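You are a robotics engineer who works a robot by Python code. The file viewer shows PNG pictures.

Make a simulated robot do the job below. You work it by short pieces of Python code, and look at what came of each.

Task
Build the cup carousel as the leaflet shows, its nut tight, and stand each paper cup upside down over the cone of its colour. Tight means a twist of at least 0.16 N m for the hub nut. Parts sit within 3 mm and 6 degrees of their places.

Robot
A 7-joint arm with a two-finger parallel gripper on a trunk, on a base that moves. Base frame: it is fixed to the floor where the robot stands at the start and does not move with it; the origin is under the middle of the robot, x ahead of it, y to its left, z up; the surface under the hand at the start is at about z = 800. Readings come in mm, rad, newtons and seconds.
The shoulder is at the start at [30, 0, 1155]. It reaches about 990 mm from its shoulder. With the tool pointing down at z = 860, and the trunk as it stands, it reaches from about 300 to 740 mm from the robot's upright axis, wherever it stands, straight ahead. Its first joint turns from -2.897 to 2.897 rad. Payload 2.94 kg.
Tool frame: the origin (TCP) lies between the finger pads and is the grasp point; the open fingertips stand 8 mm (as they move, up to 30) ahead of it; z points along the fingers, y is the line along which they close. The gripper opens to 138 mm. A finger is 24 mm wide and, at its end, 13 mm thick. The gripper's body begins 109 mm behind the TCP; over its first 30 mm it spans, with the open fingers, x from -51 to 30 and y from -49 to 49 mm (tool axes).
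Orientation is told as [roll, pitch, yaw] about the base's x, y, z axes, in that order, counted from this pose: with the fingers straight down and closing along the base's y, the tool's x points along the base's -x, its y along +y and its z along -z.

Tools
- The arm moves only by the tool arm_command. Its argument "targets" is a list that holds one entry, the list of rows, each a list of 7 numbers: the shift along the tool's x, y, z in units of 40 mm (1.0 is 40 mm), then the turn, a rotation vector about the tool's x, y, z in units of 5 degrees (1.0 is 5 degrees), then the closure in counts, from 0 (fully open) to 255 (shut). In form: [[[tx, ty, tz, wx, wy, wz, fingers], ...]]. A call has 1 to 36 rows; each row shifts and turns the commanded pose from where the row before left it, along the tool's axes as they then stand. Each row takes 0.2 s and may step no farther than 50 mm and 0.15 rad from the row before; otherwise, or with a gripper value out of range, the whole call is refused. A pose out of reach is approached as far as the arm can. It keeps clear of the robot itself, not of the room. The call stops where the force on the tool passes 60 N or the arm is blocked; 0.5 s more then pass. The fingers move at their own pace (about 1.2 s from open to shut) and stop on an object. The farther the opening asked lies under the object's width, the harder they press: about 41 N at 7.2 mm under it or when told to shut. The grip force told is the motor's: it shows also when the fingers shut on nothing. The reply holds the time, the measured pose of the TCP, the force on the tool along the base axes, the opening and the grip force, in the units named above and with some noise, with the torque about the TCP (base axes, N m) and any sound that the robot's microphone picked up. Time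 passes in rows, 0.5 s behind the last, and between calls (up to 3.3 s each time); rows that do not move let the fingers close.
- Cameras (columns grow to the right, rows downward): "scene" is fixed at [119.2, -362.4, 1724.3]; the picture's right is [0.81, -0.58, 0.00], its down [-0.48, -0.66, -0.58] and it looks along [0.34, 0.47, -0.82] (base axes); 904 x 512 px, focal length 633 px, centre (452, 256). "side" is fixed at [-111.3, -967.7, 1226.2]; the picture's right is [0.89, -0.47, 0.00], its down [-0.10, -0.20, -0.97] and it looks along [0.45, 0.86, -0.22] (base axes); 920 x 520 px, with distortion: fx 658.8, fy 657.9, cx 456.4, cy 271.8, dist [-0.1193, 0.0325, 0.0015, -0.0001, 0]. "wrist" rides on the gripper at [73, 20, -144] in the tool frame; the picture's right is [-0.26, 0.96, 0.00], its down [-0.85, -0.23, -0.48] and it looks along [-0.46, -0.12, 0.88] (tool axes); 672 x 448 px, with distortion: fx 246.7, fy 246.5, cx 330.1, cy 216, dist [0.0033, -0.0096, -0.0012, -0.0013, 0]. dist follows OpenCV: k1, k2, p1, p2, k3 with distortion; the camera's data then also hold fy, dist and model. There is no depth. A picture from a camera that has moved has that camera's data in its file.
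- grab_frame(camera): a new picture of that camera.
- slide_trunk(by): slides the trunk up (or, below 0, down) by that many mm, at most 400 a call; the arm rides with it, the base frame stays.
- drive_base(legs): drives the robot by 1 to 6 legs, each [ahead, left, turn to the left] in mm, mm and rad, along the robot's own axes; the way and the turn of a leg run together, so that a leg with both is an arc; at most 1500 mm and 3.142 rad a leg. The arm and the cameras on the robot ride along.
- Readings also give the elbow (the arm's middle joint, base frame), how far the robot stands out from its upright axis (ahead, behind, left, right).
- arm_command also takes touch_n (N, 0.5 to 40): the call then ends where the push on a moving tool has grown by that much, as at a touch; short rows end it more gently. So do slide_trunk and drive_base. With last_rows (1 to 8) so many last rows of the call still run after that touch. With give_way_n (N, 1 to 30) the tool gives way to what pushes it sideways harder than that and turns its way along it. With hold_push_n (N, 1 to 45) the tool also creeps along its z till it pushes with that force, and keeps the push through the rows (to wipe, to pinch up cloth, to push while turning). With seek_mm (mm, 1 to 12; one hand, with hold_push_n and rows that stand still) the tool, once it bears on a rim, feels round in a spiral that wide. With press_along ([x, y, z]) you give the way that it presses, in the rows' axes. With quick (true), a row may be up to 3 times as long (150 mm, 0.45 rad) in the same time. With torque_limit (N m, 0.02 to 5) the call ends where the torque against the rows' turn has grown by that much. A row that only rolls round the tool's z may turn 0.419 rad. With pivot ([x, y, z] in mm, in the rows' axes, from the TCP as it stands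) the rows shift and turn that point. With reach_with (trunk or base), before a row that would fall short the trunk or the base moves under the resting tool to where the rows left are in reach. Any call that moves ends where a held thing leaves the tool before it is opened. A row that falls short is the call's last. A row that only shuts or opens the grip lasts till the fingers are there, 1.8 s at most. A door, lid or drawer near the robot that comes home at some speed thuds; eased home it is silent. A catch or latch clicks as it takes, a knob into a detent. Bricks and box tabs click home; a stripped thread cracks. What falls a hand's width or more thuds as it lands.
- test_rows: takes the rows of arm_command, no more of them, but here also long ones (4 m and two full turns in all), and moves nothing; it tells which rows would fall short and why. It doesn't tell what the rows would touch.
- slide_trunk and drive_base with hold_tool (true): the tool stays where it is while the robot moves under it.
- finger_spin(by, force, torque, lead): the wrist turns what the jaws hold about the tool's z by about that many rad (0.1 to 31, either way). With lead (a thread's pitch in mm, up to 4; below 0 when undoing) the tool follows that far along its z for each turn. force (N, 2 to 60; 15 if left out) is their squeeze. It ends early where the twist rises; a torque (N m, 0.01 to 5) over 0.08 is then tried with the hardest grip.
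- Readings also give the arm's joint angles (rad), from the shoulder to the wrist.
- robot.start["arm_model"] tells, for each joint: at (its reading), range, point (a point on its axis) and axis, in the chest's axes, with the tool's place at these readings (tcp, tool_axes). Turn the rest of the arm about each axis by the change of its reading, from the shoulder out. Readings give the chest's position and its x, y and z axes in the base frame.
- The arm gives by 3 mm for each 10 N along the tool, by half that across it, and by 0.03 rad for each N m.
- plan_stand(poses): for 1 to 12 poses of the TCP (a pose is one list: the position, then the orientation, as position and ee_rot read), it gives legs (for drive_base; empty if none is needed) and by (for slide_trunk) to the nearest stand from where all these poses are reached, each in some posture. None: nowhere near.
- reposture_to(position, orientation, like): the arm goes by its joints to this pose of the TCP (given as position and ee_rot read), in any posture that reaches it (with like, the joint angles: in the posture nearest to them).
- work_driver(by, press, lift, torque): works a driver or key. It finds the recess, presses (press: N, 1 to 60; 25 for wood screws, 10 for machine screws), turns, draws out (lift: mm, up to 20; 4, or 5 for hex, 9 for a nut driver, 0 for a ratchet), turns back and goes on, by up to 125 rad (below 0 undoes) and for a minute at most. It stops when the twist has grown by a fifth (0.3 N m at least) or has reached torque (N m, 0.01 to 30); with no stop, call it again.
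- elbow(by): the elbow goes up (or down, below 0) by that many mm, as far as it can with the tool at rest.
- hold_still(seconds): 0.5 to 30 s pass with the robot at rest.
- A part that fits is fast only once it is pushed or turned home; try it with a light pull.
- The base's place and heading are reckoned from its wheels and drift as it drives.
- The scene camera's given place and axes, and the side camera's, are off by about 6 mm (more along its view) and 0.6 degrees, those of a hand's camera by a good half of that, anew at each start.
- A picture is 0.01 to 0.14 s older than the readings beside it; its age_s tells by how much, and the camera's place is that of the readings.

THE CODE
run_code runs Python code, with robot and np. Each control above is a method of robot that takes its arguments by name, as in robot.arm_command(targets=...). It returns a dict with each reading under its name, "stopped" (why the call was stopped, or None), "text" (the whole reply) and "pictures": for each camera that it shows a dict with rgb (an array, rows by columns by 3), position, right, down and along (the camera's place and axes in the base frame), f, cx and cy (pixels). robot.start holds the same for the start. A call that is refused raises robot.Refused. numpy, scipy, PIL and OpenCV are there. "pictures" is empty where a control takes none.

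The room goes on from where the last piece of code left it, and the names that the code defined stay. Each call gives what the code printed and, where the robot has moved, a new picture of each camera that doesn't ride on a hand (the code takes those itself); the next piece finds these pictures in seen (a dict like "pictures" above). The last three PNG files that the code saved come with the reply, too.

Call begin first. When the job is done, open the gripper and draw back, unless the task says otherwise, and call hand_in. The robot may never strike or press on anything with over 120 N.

Request:
begin()

```text
The code runs in /workdir/runs/start0.
t: 0.0
position: [409.0, 241.0, 1119.2]
ee_rot: [-0.002, -0.001, 0.0]
wrist_force: [-0.1, 0.1, -0.1]
ft_torque: [0.05, -0.02, -0.01]
opening: 137.9
finger_force: 0.1
joint angles: [-0.052, 0.267, 0.611, 1.752, -0.164, 1.175, 0.71]
elbow: [151.4, 26.6, 1495.7]
trunk travel left (down, up): [-375.0, 79.0]
robot x, y, heading: [-1.2, -1.0, 0.004]
stands out: [460.0, 283.0, 334.0, 283.0]
chest position: [0.1, 0.7, 1155.1]
chest axes: [[1.0, 0.0, 0.0], [0.0, 1.0, 0.0], [0.0, 0.0, 1.0]]
at 0 s; pictures: scene, side
```

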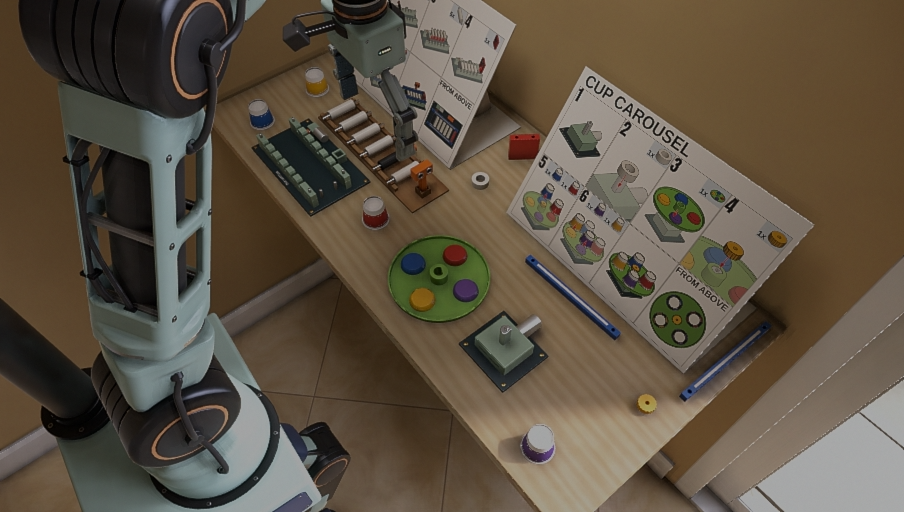

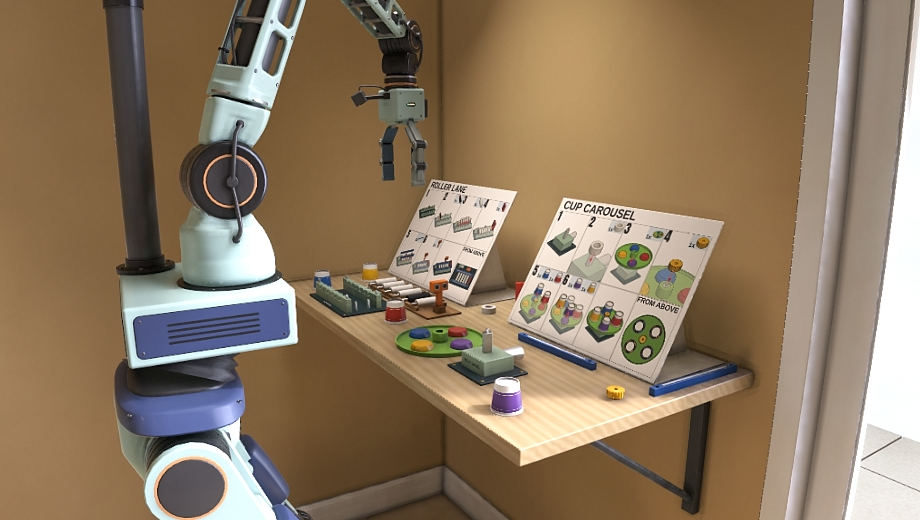

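```python
from PIL import Image
import cv2, os
print(os.getcwd())
S=robot.start
print(S.keys())
print(S['arm_model'])
for k,p in S['pictures'].items():
    print(k,{a:b for a,b in p.items() if a!='rgb'})
def crop(img,box,sc,name):
    im=Image.fromarray(img).crop(box); im=im.resize((int(im.width*sc),int(im.height*sc)),Image.LANCZOS); im.save(name)
crop(S['pictures']['scene']['rgb'],(490,50,830,390),3.5,'a.png')
crop(S['pictures']['side']['rgb'],(490,180,750,400),4.5,'b.png')
r=robot.grab_frame(camera='wrist')
print(r.keys()); 
w=r['pictures']['wrist']; print({a:b for a,b in w.items() if a!='rgb'})
crop(w['rgb'],(0,0,672,448),2,'c.png')
```

```text
/workdir/runs/start0
dict_keys(['stopped', 'text', 't', 'position', 'ee_rot', 'wrist_force', 'ft_torque', 'opening', 'finger_force', 'joint angles', 'elbow', 'trunk travel left (down, up)', 'robot x, y, heading', 'stands out', 'chest position', 'chest axes', 'pictures', 'arm_model'])
{'at': [-0.05219, 0.26616, 0.61034, 1.75214, -0.16441, 1.17426, 0.71], 'range': [[-2.86234, 2.86234], [-1.46608, 2.05949], [-2.56563, 2.56563], [0.03491, 2.56563], [-2.86234, 2.86234], [-2.00713, 2.00713], [-3.00197, 3.00197]], 'point': [[30.0, 0.0, -140.0], [30.0, 0.0, 0.0], [58.4, 1.5, 104.2], [150.6, 25.9, 339.9], [242.5, 97.5, 327.8], [409.0, 240.6, 235.9], [409.0, 240.6, 165.9]], 'axis': [[0.0, 0.0, -1.0], [-0.0522, 0.9986, 0.0], [0.2628, 0.0137, 0.9648], [-0.595, 0.7894, 0.1508], [0.6997, 0.6012, -0.386], [-0.6517, 0.7585, -0.0001], [0.0003, 0.0001, -1.0]], 'slides': [False, False, False, False, False, False, False], 'tcp': [409.1, 240.6, -36.1], 'tool_axes': [[-1.0, 0.0001, -0.0003], [0.0001, 1.0, 0.0001], [0.0003, 0.0001, -1.0]]}
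scene {'position': array([ 119.2, -362.4, 1724.3]), 'right': array([ 0.8113, -0.5846,  0.    ]), 'down': array([-0.4771, -0.6622, -0.5778]), 'along': array([ 0.3378,  0.4688, -0.8162]), 'f': 632.8, 'cx': 452.0, 'cy': 256.0, 'age_s': 0.106}
wrist {'position': array([ 336.4,  261.7, 1263.1]), 'right': array([2.630e-01, 9.648e-01, 3.000e-04]), 'down': array([ 0.8485, -0.2315,  0.4759]), 'along': array([ 0.4592, -0.1249, -0.8795]), 'f': 246.7, 'cx': 330.1, 'cy': 216.0, 'fy': 246.5, 'dist': array([ 0.0033, -0.0096, -0.0012, -0.0013,  0.    ]), 'model': 'radial', 'age_s': 0.105}
side {'position': array([-111.3, -967.7, 1226.2]), 'right': array([ 0.8851, -0.4654,  0.    ]), 'down': array([-0.104 , -0.1977, -0.9747]), 'along': array([ 0.4537,  0.8627, -0.2234]), 'f': 658.8, 'cx': 456.4, 'cy': 271.8, 'fy': 657.9, 'dist': array([-1.193e-01,  3.250e-02,  1.500e-03, -1.000e-04,  0.000e+00]), 'model': 'radial', 'age_s': 0.087}
dict_keys(['stopped', 'text', 'taken', 'pictures'])
{'position': array([ 336.4,  261.7, 1263.1]), 'right': array([2.630e-01, 9.648e-01, 3.000e-04]), 'down': array([ 0.8485, -0.2315,  0.4759]), 'along': array([ 0.4592, -0.1249, -0.8795]), 'f': 246.7, 'cx': 330.1, 'cy': 216.0, 'fy': 246.5, 'dist': array([ 0.0033, -0.0096, -0.0012, -0.0013,  0.    ]), 'model': 'radial', 'age_s': 0.105}
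at 0 s; pictures: a.png, b.png, c.png
```

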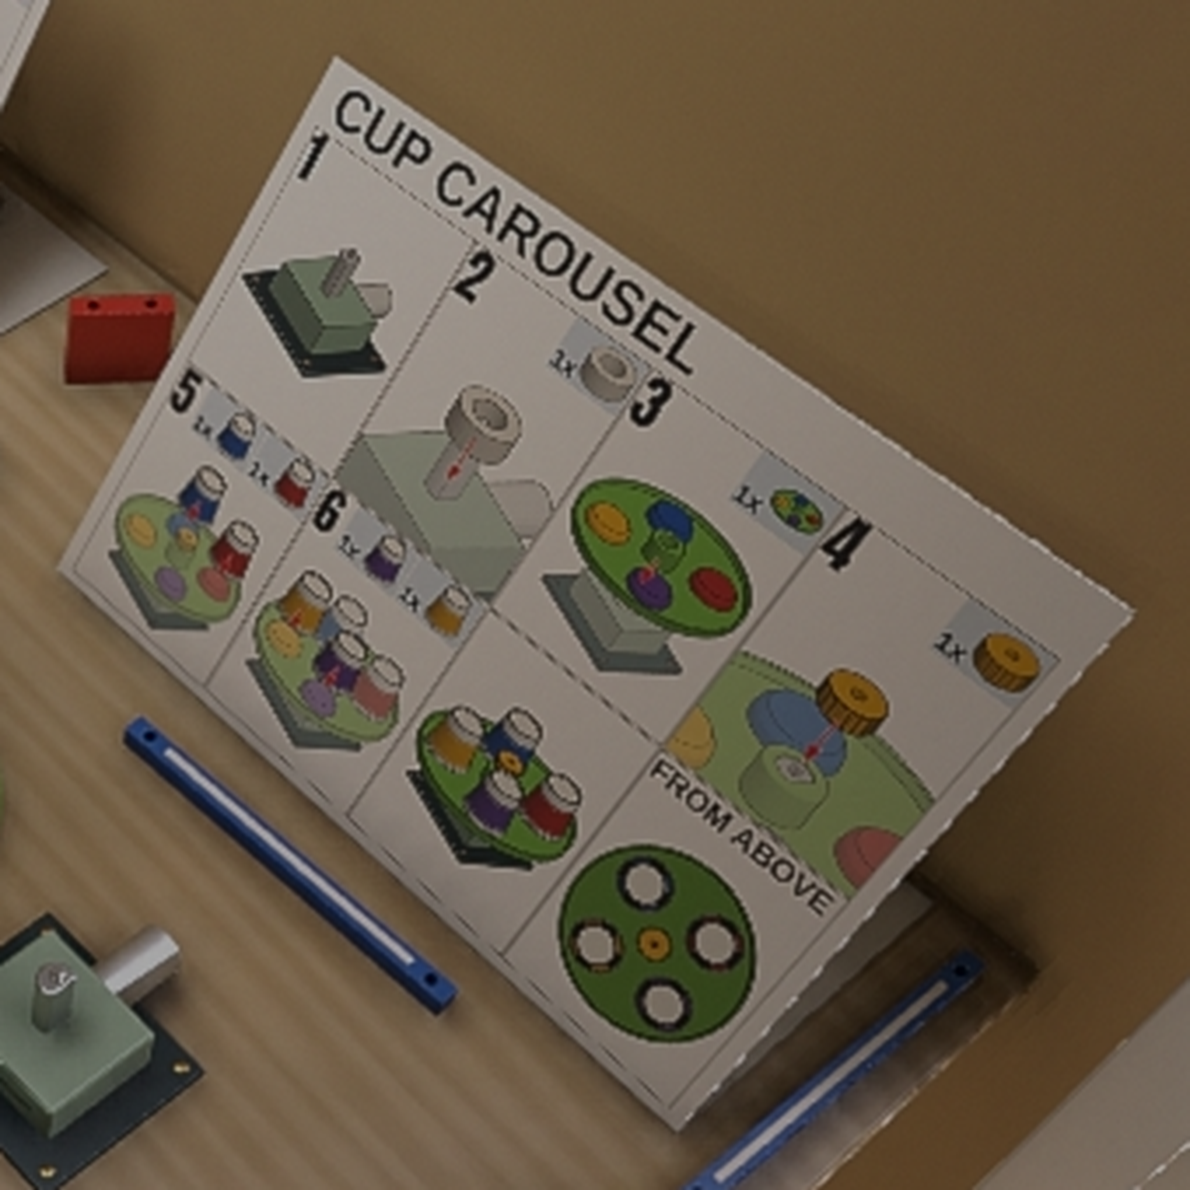

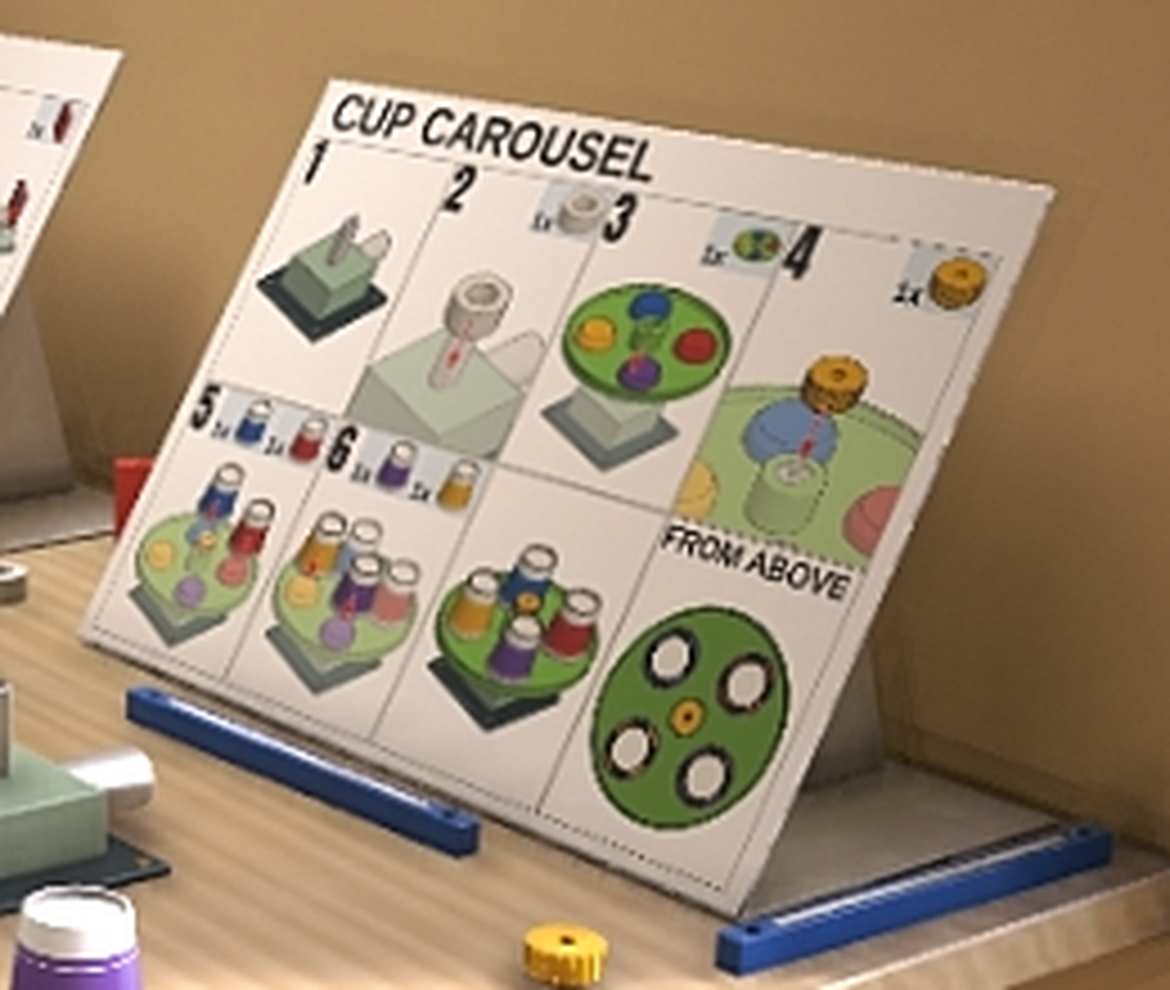

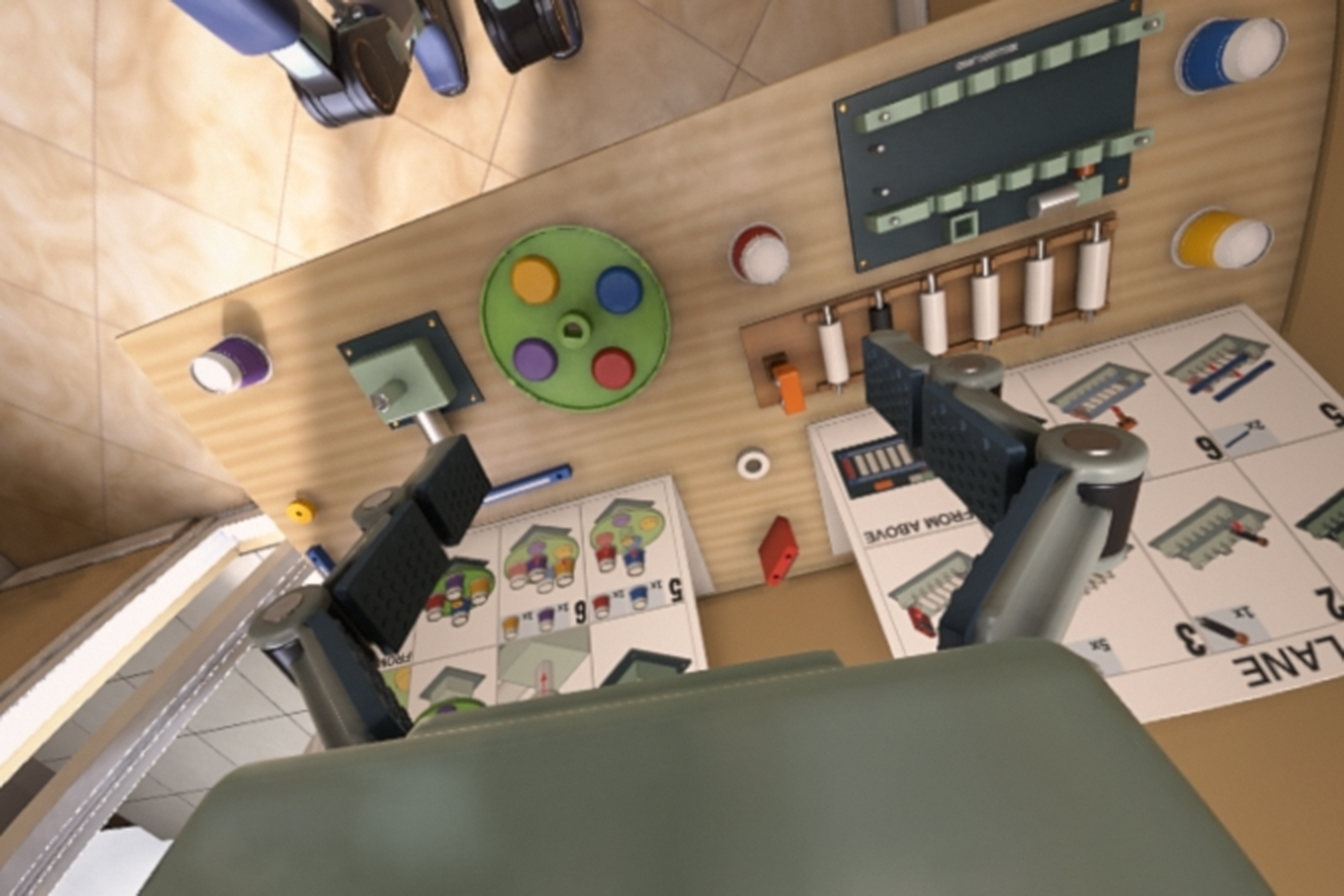

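```python
from scipy.spatial.transform import Rotation as Rot
import pickle
np.set_printoptions(precision=2,suppress=True,linewidth=160)
R0=np.diag([-1.,1,-1])
def Rof(e): return Rot.from_euler('xyz',e).as_matrix()@R0
def eul(R): return Rot.from_matrix(R@R0.T).as_euler('xyz')
def Kof(p):
    return np.array([[p['f'],0,p['cx']],[0,p.get('fy',p['f']),p['cy']],[0,0,1.]]), np.array(p.get('dist',np.zeros(5)),float)
def camR(p):
    M=np.array([p['right'],p['down'],p['along']],float).T
    U,_,V=np.linalg.svd(M); return U@V
def ray(p,uv):
    K,D=Kof(p); n=cv2.undistortPoints(np.array([[uv]],float),K,D)[0,0]
    d=camR(p)@np.array([n[0],n[1],1]); return np.array(p['position'],float),d/np.linalg.norm(d)
def onz(p,uv,z):
    o,d=ray(p,uv); return o+d*(z-o[2])/d[2]
def proj(p,X):
    K,D=Kof(p); X=np.atleast_2d(np.array(X,float)); Xc=(X-p['position'])@camR(p)
    return cv2.projectPoints(Xc,np.zeros(3),np.zeros(3),K,D)[0][:,0]
def tri(obs):
    A=np.zeros((3,3));b=np.zeros(3);rs=[]
    for p,uv in obs:
        o,d=ray(p,uv);M=np.eye(3)-np.outer(d,d);A+=M;b+=M@o;rs.append((o,M))
    X=np.linalg.solve(A,b); return X,[round(float(np.linalg.norm(M@(X-o))),2) for o,M in rs]
sc=S['pictures']['scene']; sd=S['pictures']['side']; w0=w
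for n,a,b,c in [('ring',(480.5,178),(488.5,307),(376.5,232)),('nut',(647,402),(615.5,389),(149.5,256)),('shaft',(506,329),(487.5,330),(190,201)),('hub',(438.5,271),(440,329),(286,164)),
  ('purple',(540,438),(507,381),(107,186)),('red',(373,206),(395,302),(383,130)),('blue',(258,107),(322,273),(628,24)),('yellow',(314,75),(370,266),(622,121)),('tablecorner',(None),(520,453),(58,168))]:
    obs=[(pp,uv) for pp,uv in ((sc,a),(sd,b),(w0,c)) if uv is not None]
    print(n,*tri(obs))
print('leaflet corners')
print(tri([(sc,(586,66)),(sd,(563,197))]))
print(tri([(sc,(814,224)),(sd,(725,221))]))
print(tri([(sc,(507,212)),(sd,(508,322))]))
print(tri([(sc,(684,373)),(sd,(655,384))]))
print(tri([(sc,(516,24)),(sd,(517,191))]))
print(tri([(sc,(450,168)),(sd,(465,305))]))
print(S['text'])
```

```text
ring [639.91 283.6  810.22] [10.72, 8.78, 2.17]
nut [ 568.9  -228.95  812.58] [8.78, 4.75, 4.51]
shaft [451.79 -26.22 869.81] [9.26, 6.06, 3.81]
hub [445.46 147.77 823.23] [10.51, 6.16, 4.61]
purple [ 393.95 -180.37  840.69] [8.51, 4.48, 5.14]
red [426.47 326.52 837.69] [9.77, 8.62, 1.52]
blue [372.21 695.24 834.07] [11.72, 10.78, 1.27]
yellow [515.51 716.59 834.66] [11.26, 10.6, 1.12]
tablecorner [ 337.76 -296.97  791.31] [0.47, 0.47]
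leaflet corners
(array([ 775.57,  195.54, 1067.79]), [9.46, 9.46])
(array([ 802.39, -219.94, 1068.21]), [4.89, 4.89])
(array([636.26, 193.22, 800.23]), [8.88, 8.88])
(array([ 658.64, -227.57,  803.96]), [6.26, 6.26])
(array([ 755.19,  349.14, 1067.15]), [9.9, 9.9])
(array([612.29, 344.51, 803.86]), [9.51, 9.51])
t: 0.0
position: [409.0, 241.0, 1119.2]
ee_rot: [-0.002, -0.001, 0.0]
wrist_force: [-0.1, 0.1, -0.1]
ft_torque: [0.05, -0.02, -0.01]
opening: 137.9
finger_force: 0.1
joint angles: [-0.052, 0.267, 0.611, 1.752, -0.164, 1.175, 0.71]
elbow: [151.4, 26.6, 1495.7]
trunk travel left (down, up): [-375.0, 79.0]
robot x, y, heading: [-1.2, -1.0, 0.004]
stands out: [460.0, 283.0, 334.0, 283.0]
chest position: [0.1, 0.7, 1155.1]
chest axes: [[1.0, 0.0, 0.0], [0.0, 1.0, 0.0], [0.0, 0.0, 1.0]]
at 0 s; pictures: none, as the robot has not moved
```

```python
last={'r':S}
GR={'g':0}
def st():
    r=last['r']; return np.array(r['position'],float),Rof(r['ee_rot'])
def brief(r):
    print('t',r.get('t'),'pos',r['position'],'rot',r['ee_rot'],'F',r['wrist_force'],'T',r['ft_torque'],'open',r['opening'],'ff',r['finger_force'],'stop',r['stopped'])
def rows_between(p0,Ra,p1,Rb,g,step=30,astep=0.12,n=None):
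    dp=np.array(p1,float)-p0; rv=Rot.from_matrix(Ra.T@Rb).as_rotvec()
    if n is None: n=max(1,int(np.ceil(max(np.linalg.norm(dp)/step,np.linalg.norm(rv)/astep))))
    rows=[];R=Ra.copy()
    for i in range(n):
        t=R.T@dp/n
        rows.append([*(t/40),*(np.degrees(rv/n)/5),g]); R=R@Rot.from_rotvec(rv/n).as_matrix()
    return [[float(x) for x in r] for r in rows]
def cmd(rows,show=True,**kw):
    r=robot.arm_command(targets=[rows],**kw); last['r']=r
    if show: brief(r)
    return r
def move(p=None,e=None,g=None,step=30,astep=0.12,show=True,settle=1,R=None,**kw):
    p0,Ra=st()
    if g is not None: GR['g']=g
    Rb=R if R is not None else (Ra if e is None else Rof(e))
    rows=rows_between(p0,Ra,p0 if p is None else p,Rb,GR['g'],step,astep)
    rows+= [[0,0,0,0,0,0,GR['g']]]*settle
    while rows:
        r=cmd(rows[:36],show=show and len(rows)<=36,**kw); rows=rows[36:]
        if r['stopped']:
            if rows or not show: brief(r)
            break
    return r
def test(p,e,g=0):
    p0,Ra=st(); rows=rows_between(p0,Ra,p,Rof(e),g,60,0.2)
    return robot.test_rows(targets=[rows[:36]])['text']
shots={}
def shot(name,sc_=2,save=True,box=None):
    w=robot.grab_frame(camera='wrist')['pictures']['wrist']
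    w=dict(w); w['tcp']=st(); shots[name]=w
    if save: crop(w['rgb'],box or (0,0,672,448),sc_,name+'.png')
    return w
move([430,130,1000],[0,0,0]); shot('s1')
move([450,-30,980],[0,0,0]); shot('s2')
move([500,-170,980],[0,0,0]); r=shot('s3')
print(last['r']['text'])
```

```text
t 1.8 pos [428.7, 129.4, 999.4] rot [0.0, -0.001, 0.0] F [-0.6, -0.3, 0.5] T [0.02, 0.02, 0.02] open 137.9 ff 0.0 stop None
t 3.7 pos [451.1, -30.3, 979.1] rot [-0.002, -0.001, 0.0] F [0.2, -0.5, -0.4] T [-0.01, -0.01, -0.03] open 137.9 ff 0.0 stop None
t 5.1 pos [499.1, -166.5, 979.7] rot [0.005, 0.005, 0.001] F [-1.2, 0.3, 0.0] T [0.01, 0.02, -0.01] open 137.9 ff 0.1 stop None
t: 5.1
position: [499.1, -166.5, 979.7]
ee_rot: [0.005, 0.005, 0.001]
wrist_force: [-1.2, 0.3, 0.0]
ft_torque: [0.01, 0.02, -0.01]
opening: 137.9
finger_force: 0.1
joint angles: [0.618, 0.548, 0.356, 1.745, -0.23, 0.895, -0.164]
elbow: [208.3, -113.6, 1444.8]
joints allow a turn about the tool's z of: [4.189, -3.491]
trunk travel left (down, up): [-375.0, 79.0]
robot x, y, heading: [-1.2, -1.0, 0.004]
stands out: [551.0, 283.0, 283.0, 283.0]
chest position: [0.9, -0.2, 1155.1]
chest axes: [[1.0, 0.0, 0.0001], [0.0, 1.0, -0.0002], [-0.0001, 0.0002, 1.0]]
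at 5 s; pictures: scene, side, s1.png, s2.png, s3.png
```

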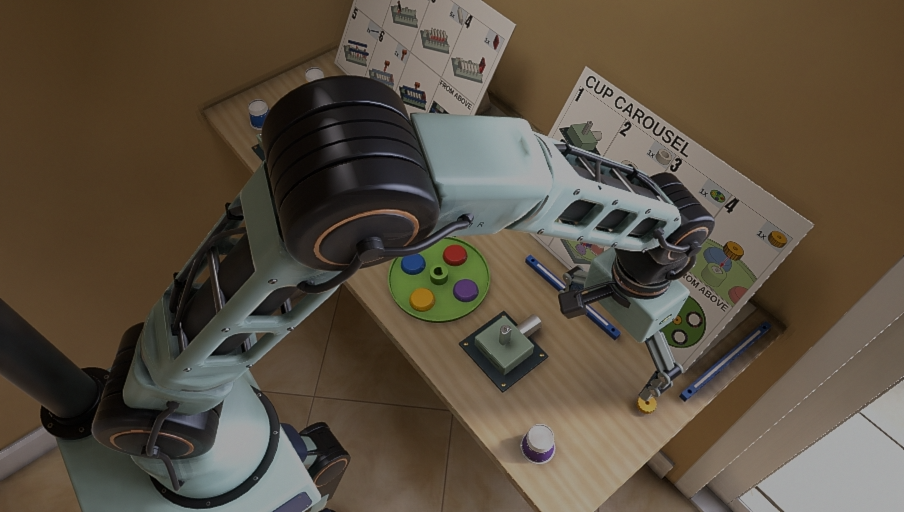

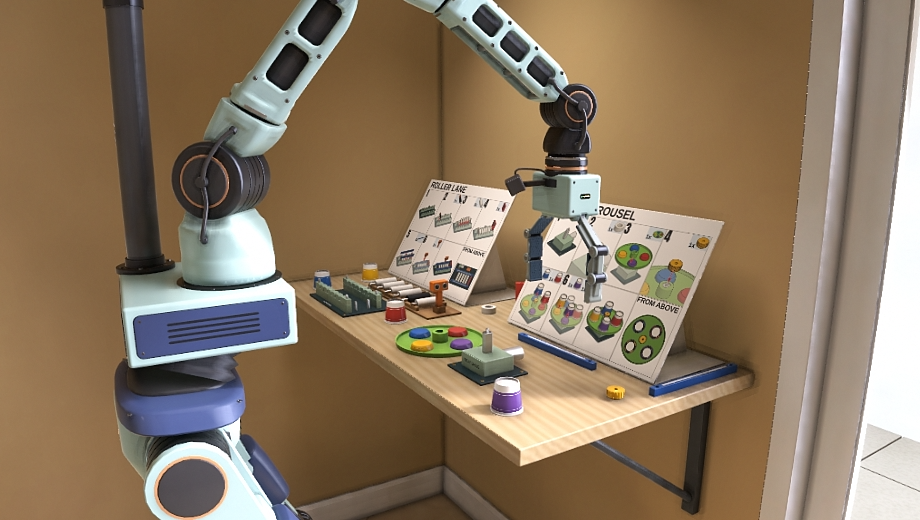

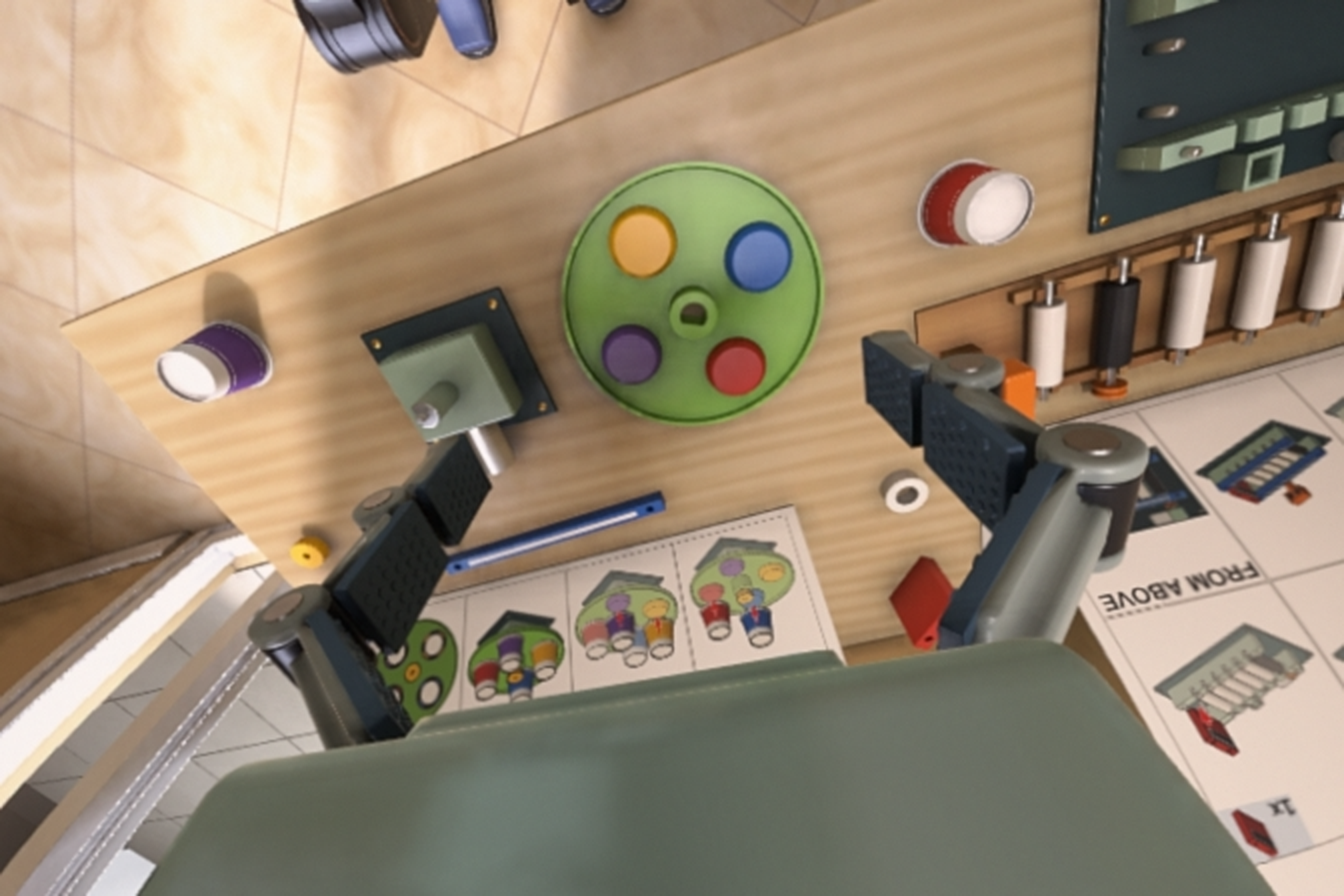

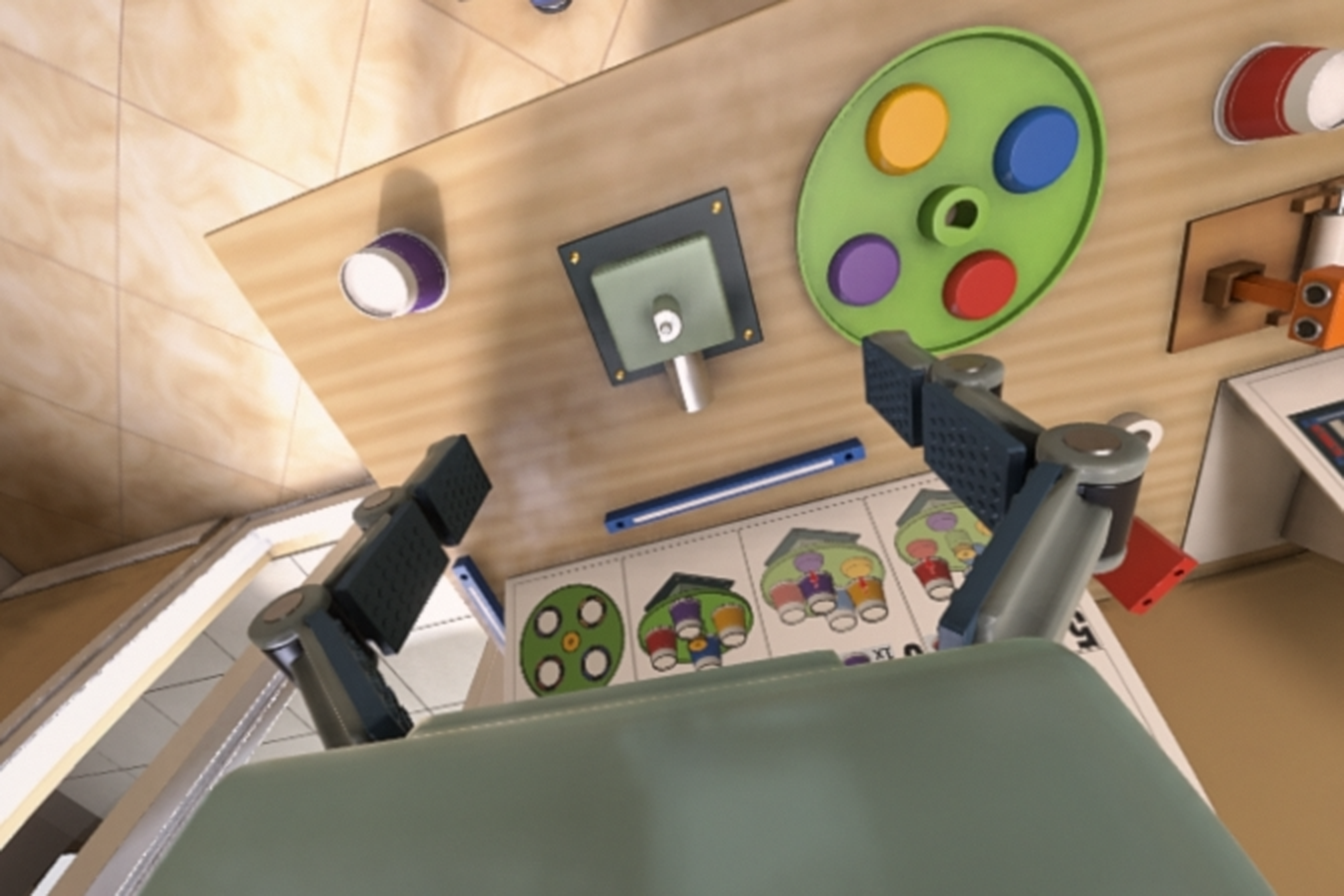

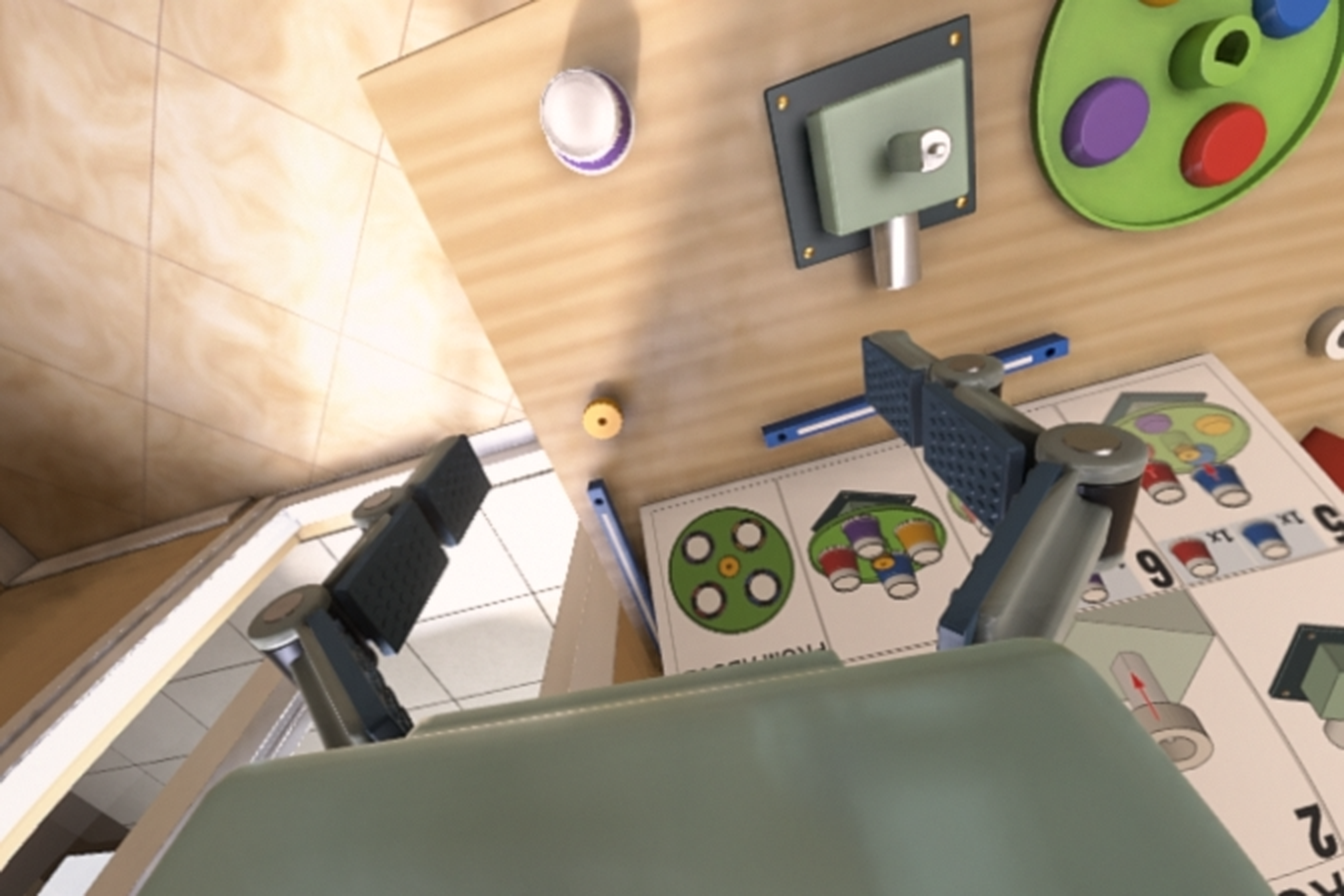

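```python
r=robot.hold_still(seconds=0.5); brief(r); last['r']=r
move([452,-26,960],[0,0,0],settle=2)
for i,(p,e) in enumerate([([452,-26,915],[0,0,0]),([520,-45,905],[0,0,0]),([452,-26,915],[0,0,0.8]),([452,-26,915],[0,0,1.6]),([470,20,930],[0,0,1.6]),([452,-26,915],[0,0,0.]),([452,-26,915],[0,0,-0.8]),([452,-26,915],[0,0,-1.6]),([430,-80,930],[0,0,-1.6])]):
    move(p,e,settle=2); shot('b%d'%i,save=False)
def sheet(names,X,half=60,sc_=4,cols=3,fn='sheet.png'):
    ims=[]
    for n in names:
        u,v=proj(shots[n],X)[0]; u=int(round(u));v=int(round(v))
        ims.append(Image.fromarray(shots[n]['rgb']).crop((u-half,v-half,u+half,v+half)).resize((2*half*sc_,)*2,Image.BICUBIC))
    s=2*half*sc_; rows=(len(ims)+cols-1)//cols
    o=Image.new('RGB',(s*cols,s*rows))
    for i,im in enumerate(ims): o.paste(im,(i%cols*s,i//cols*s))
    o.save(fn)
sheet(['b%d'%i for i in range(9)],[452,-26,830],half=80,sc_=3)
sheet(['b%d'%i for i in range(9)],[452,-26,860],half=25,sc_=9,fn='sheet2.png')
```

```text
t 5.6 pos [499.0, -166.5, 979.4] rot [0.003, 0.003, -0.001] F [0.3, -0.6, 0.0] T [-0.01, 0.01, -0.01] open 137.9 ff 0.0 stop None
t 7.2 pos [454.0, -27.7, 956.9] rot [0.0, 0.002, 0.0] F [-0.1, 0.2, 0.1] T [0.0, -0.01, -0.01] open 137.9 ff 0.1 stop None
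t 8.0 pos [452.4, -25.0, 917.8] rot [0.002, 0.002, 0.0] F [-1.2, 0.3, 0.4] T [0.0, 0.0, -0.01] open 137.9 ff 0.0 stop None
t 9.2 pos [520.8, -45.4, 907.2] rot [-0.001, -0.001, 0.0] F [0.6, 0.1, -0.2] T [0.0, 0.0, -0.02] open 137.9 ff 0.1 stop None
t 11.1 pos [450.9, -28.3, 914.3] rot [-0.002, -0.006, 0.799] F [0.2, 0.7, 0.7] T [-0.04, 0.01, -0.01] open 137.9 ff 0.0 stop None
t 13.0 pos [450.3, -25.9, 914.2] rot [-0.001, 0.005, 1.605] F [-0.8, -0.1, -0.3] T [0.01, -0.01, -0.04] open 137.9 ff 0.0 stop None
t 14.0 pos [471.3, 19.4, 929.8] rot [0.005, -0.004, 1.601] F [-0.1, -0.5, -0.4] T [0.03, -0.02, 0.0] open 137.9 ff 0.1 stop None
t 17.2 pos [450.2, -25.5, 916.2] rot [0.004, -0.001, -0.007] F [0.0, -0.1, 0.5] T [-0.02, 0.0, -0.03] open 137.9 ff 0.0 stop None
t 19.2 pos [453.5, -26.2, 914.6] rot [0.0, -0.004, -0.795] F [0.2, -0.2, 0.4] T [0.02, 0.0, -0.01] open 137.9 ff 0.0 stop None
t 21.2 pos [451.7, -26.5, 914.7] rot [0.0, 0.001, -1.6] F [-0.3, -0.3, 0.0] T [0.04, 0.02, 0.02] open 137.9 ff 0.0 stop None
t 22.2 pos [429.6, -78.7, 929.6] rot [0.002, 0.003, -1.6] F [0.7, -0.2, -0.4] T [0.0, 0.01, 0.01] open 137.9 ff 0.1 stop None
at 22 s; pictures: scene, side, sheet.png, sheet2.png
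```

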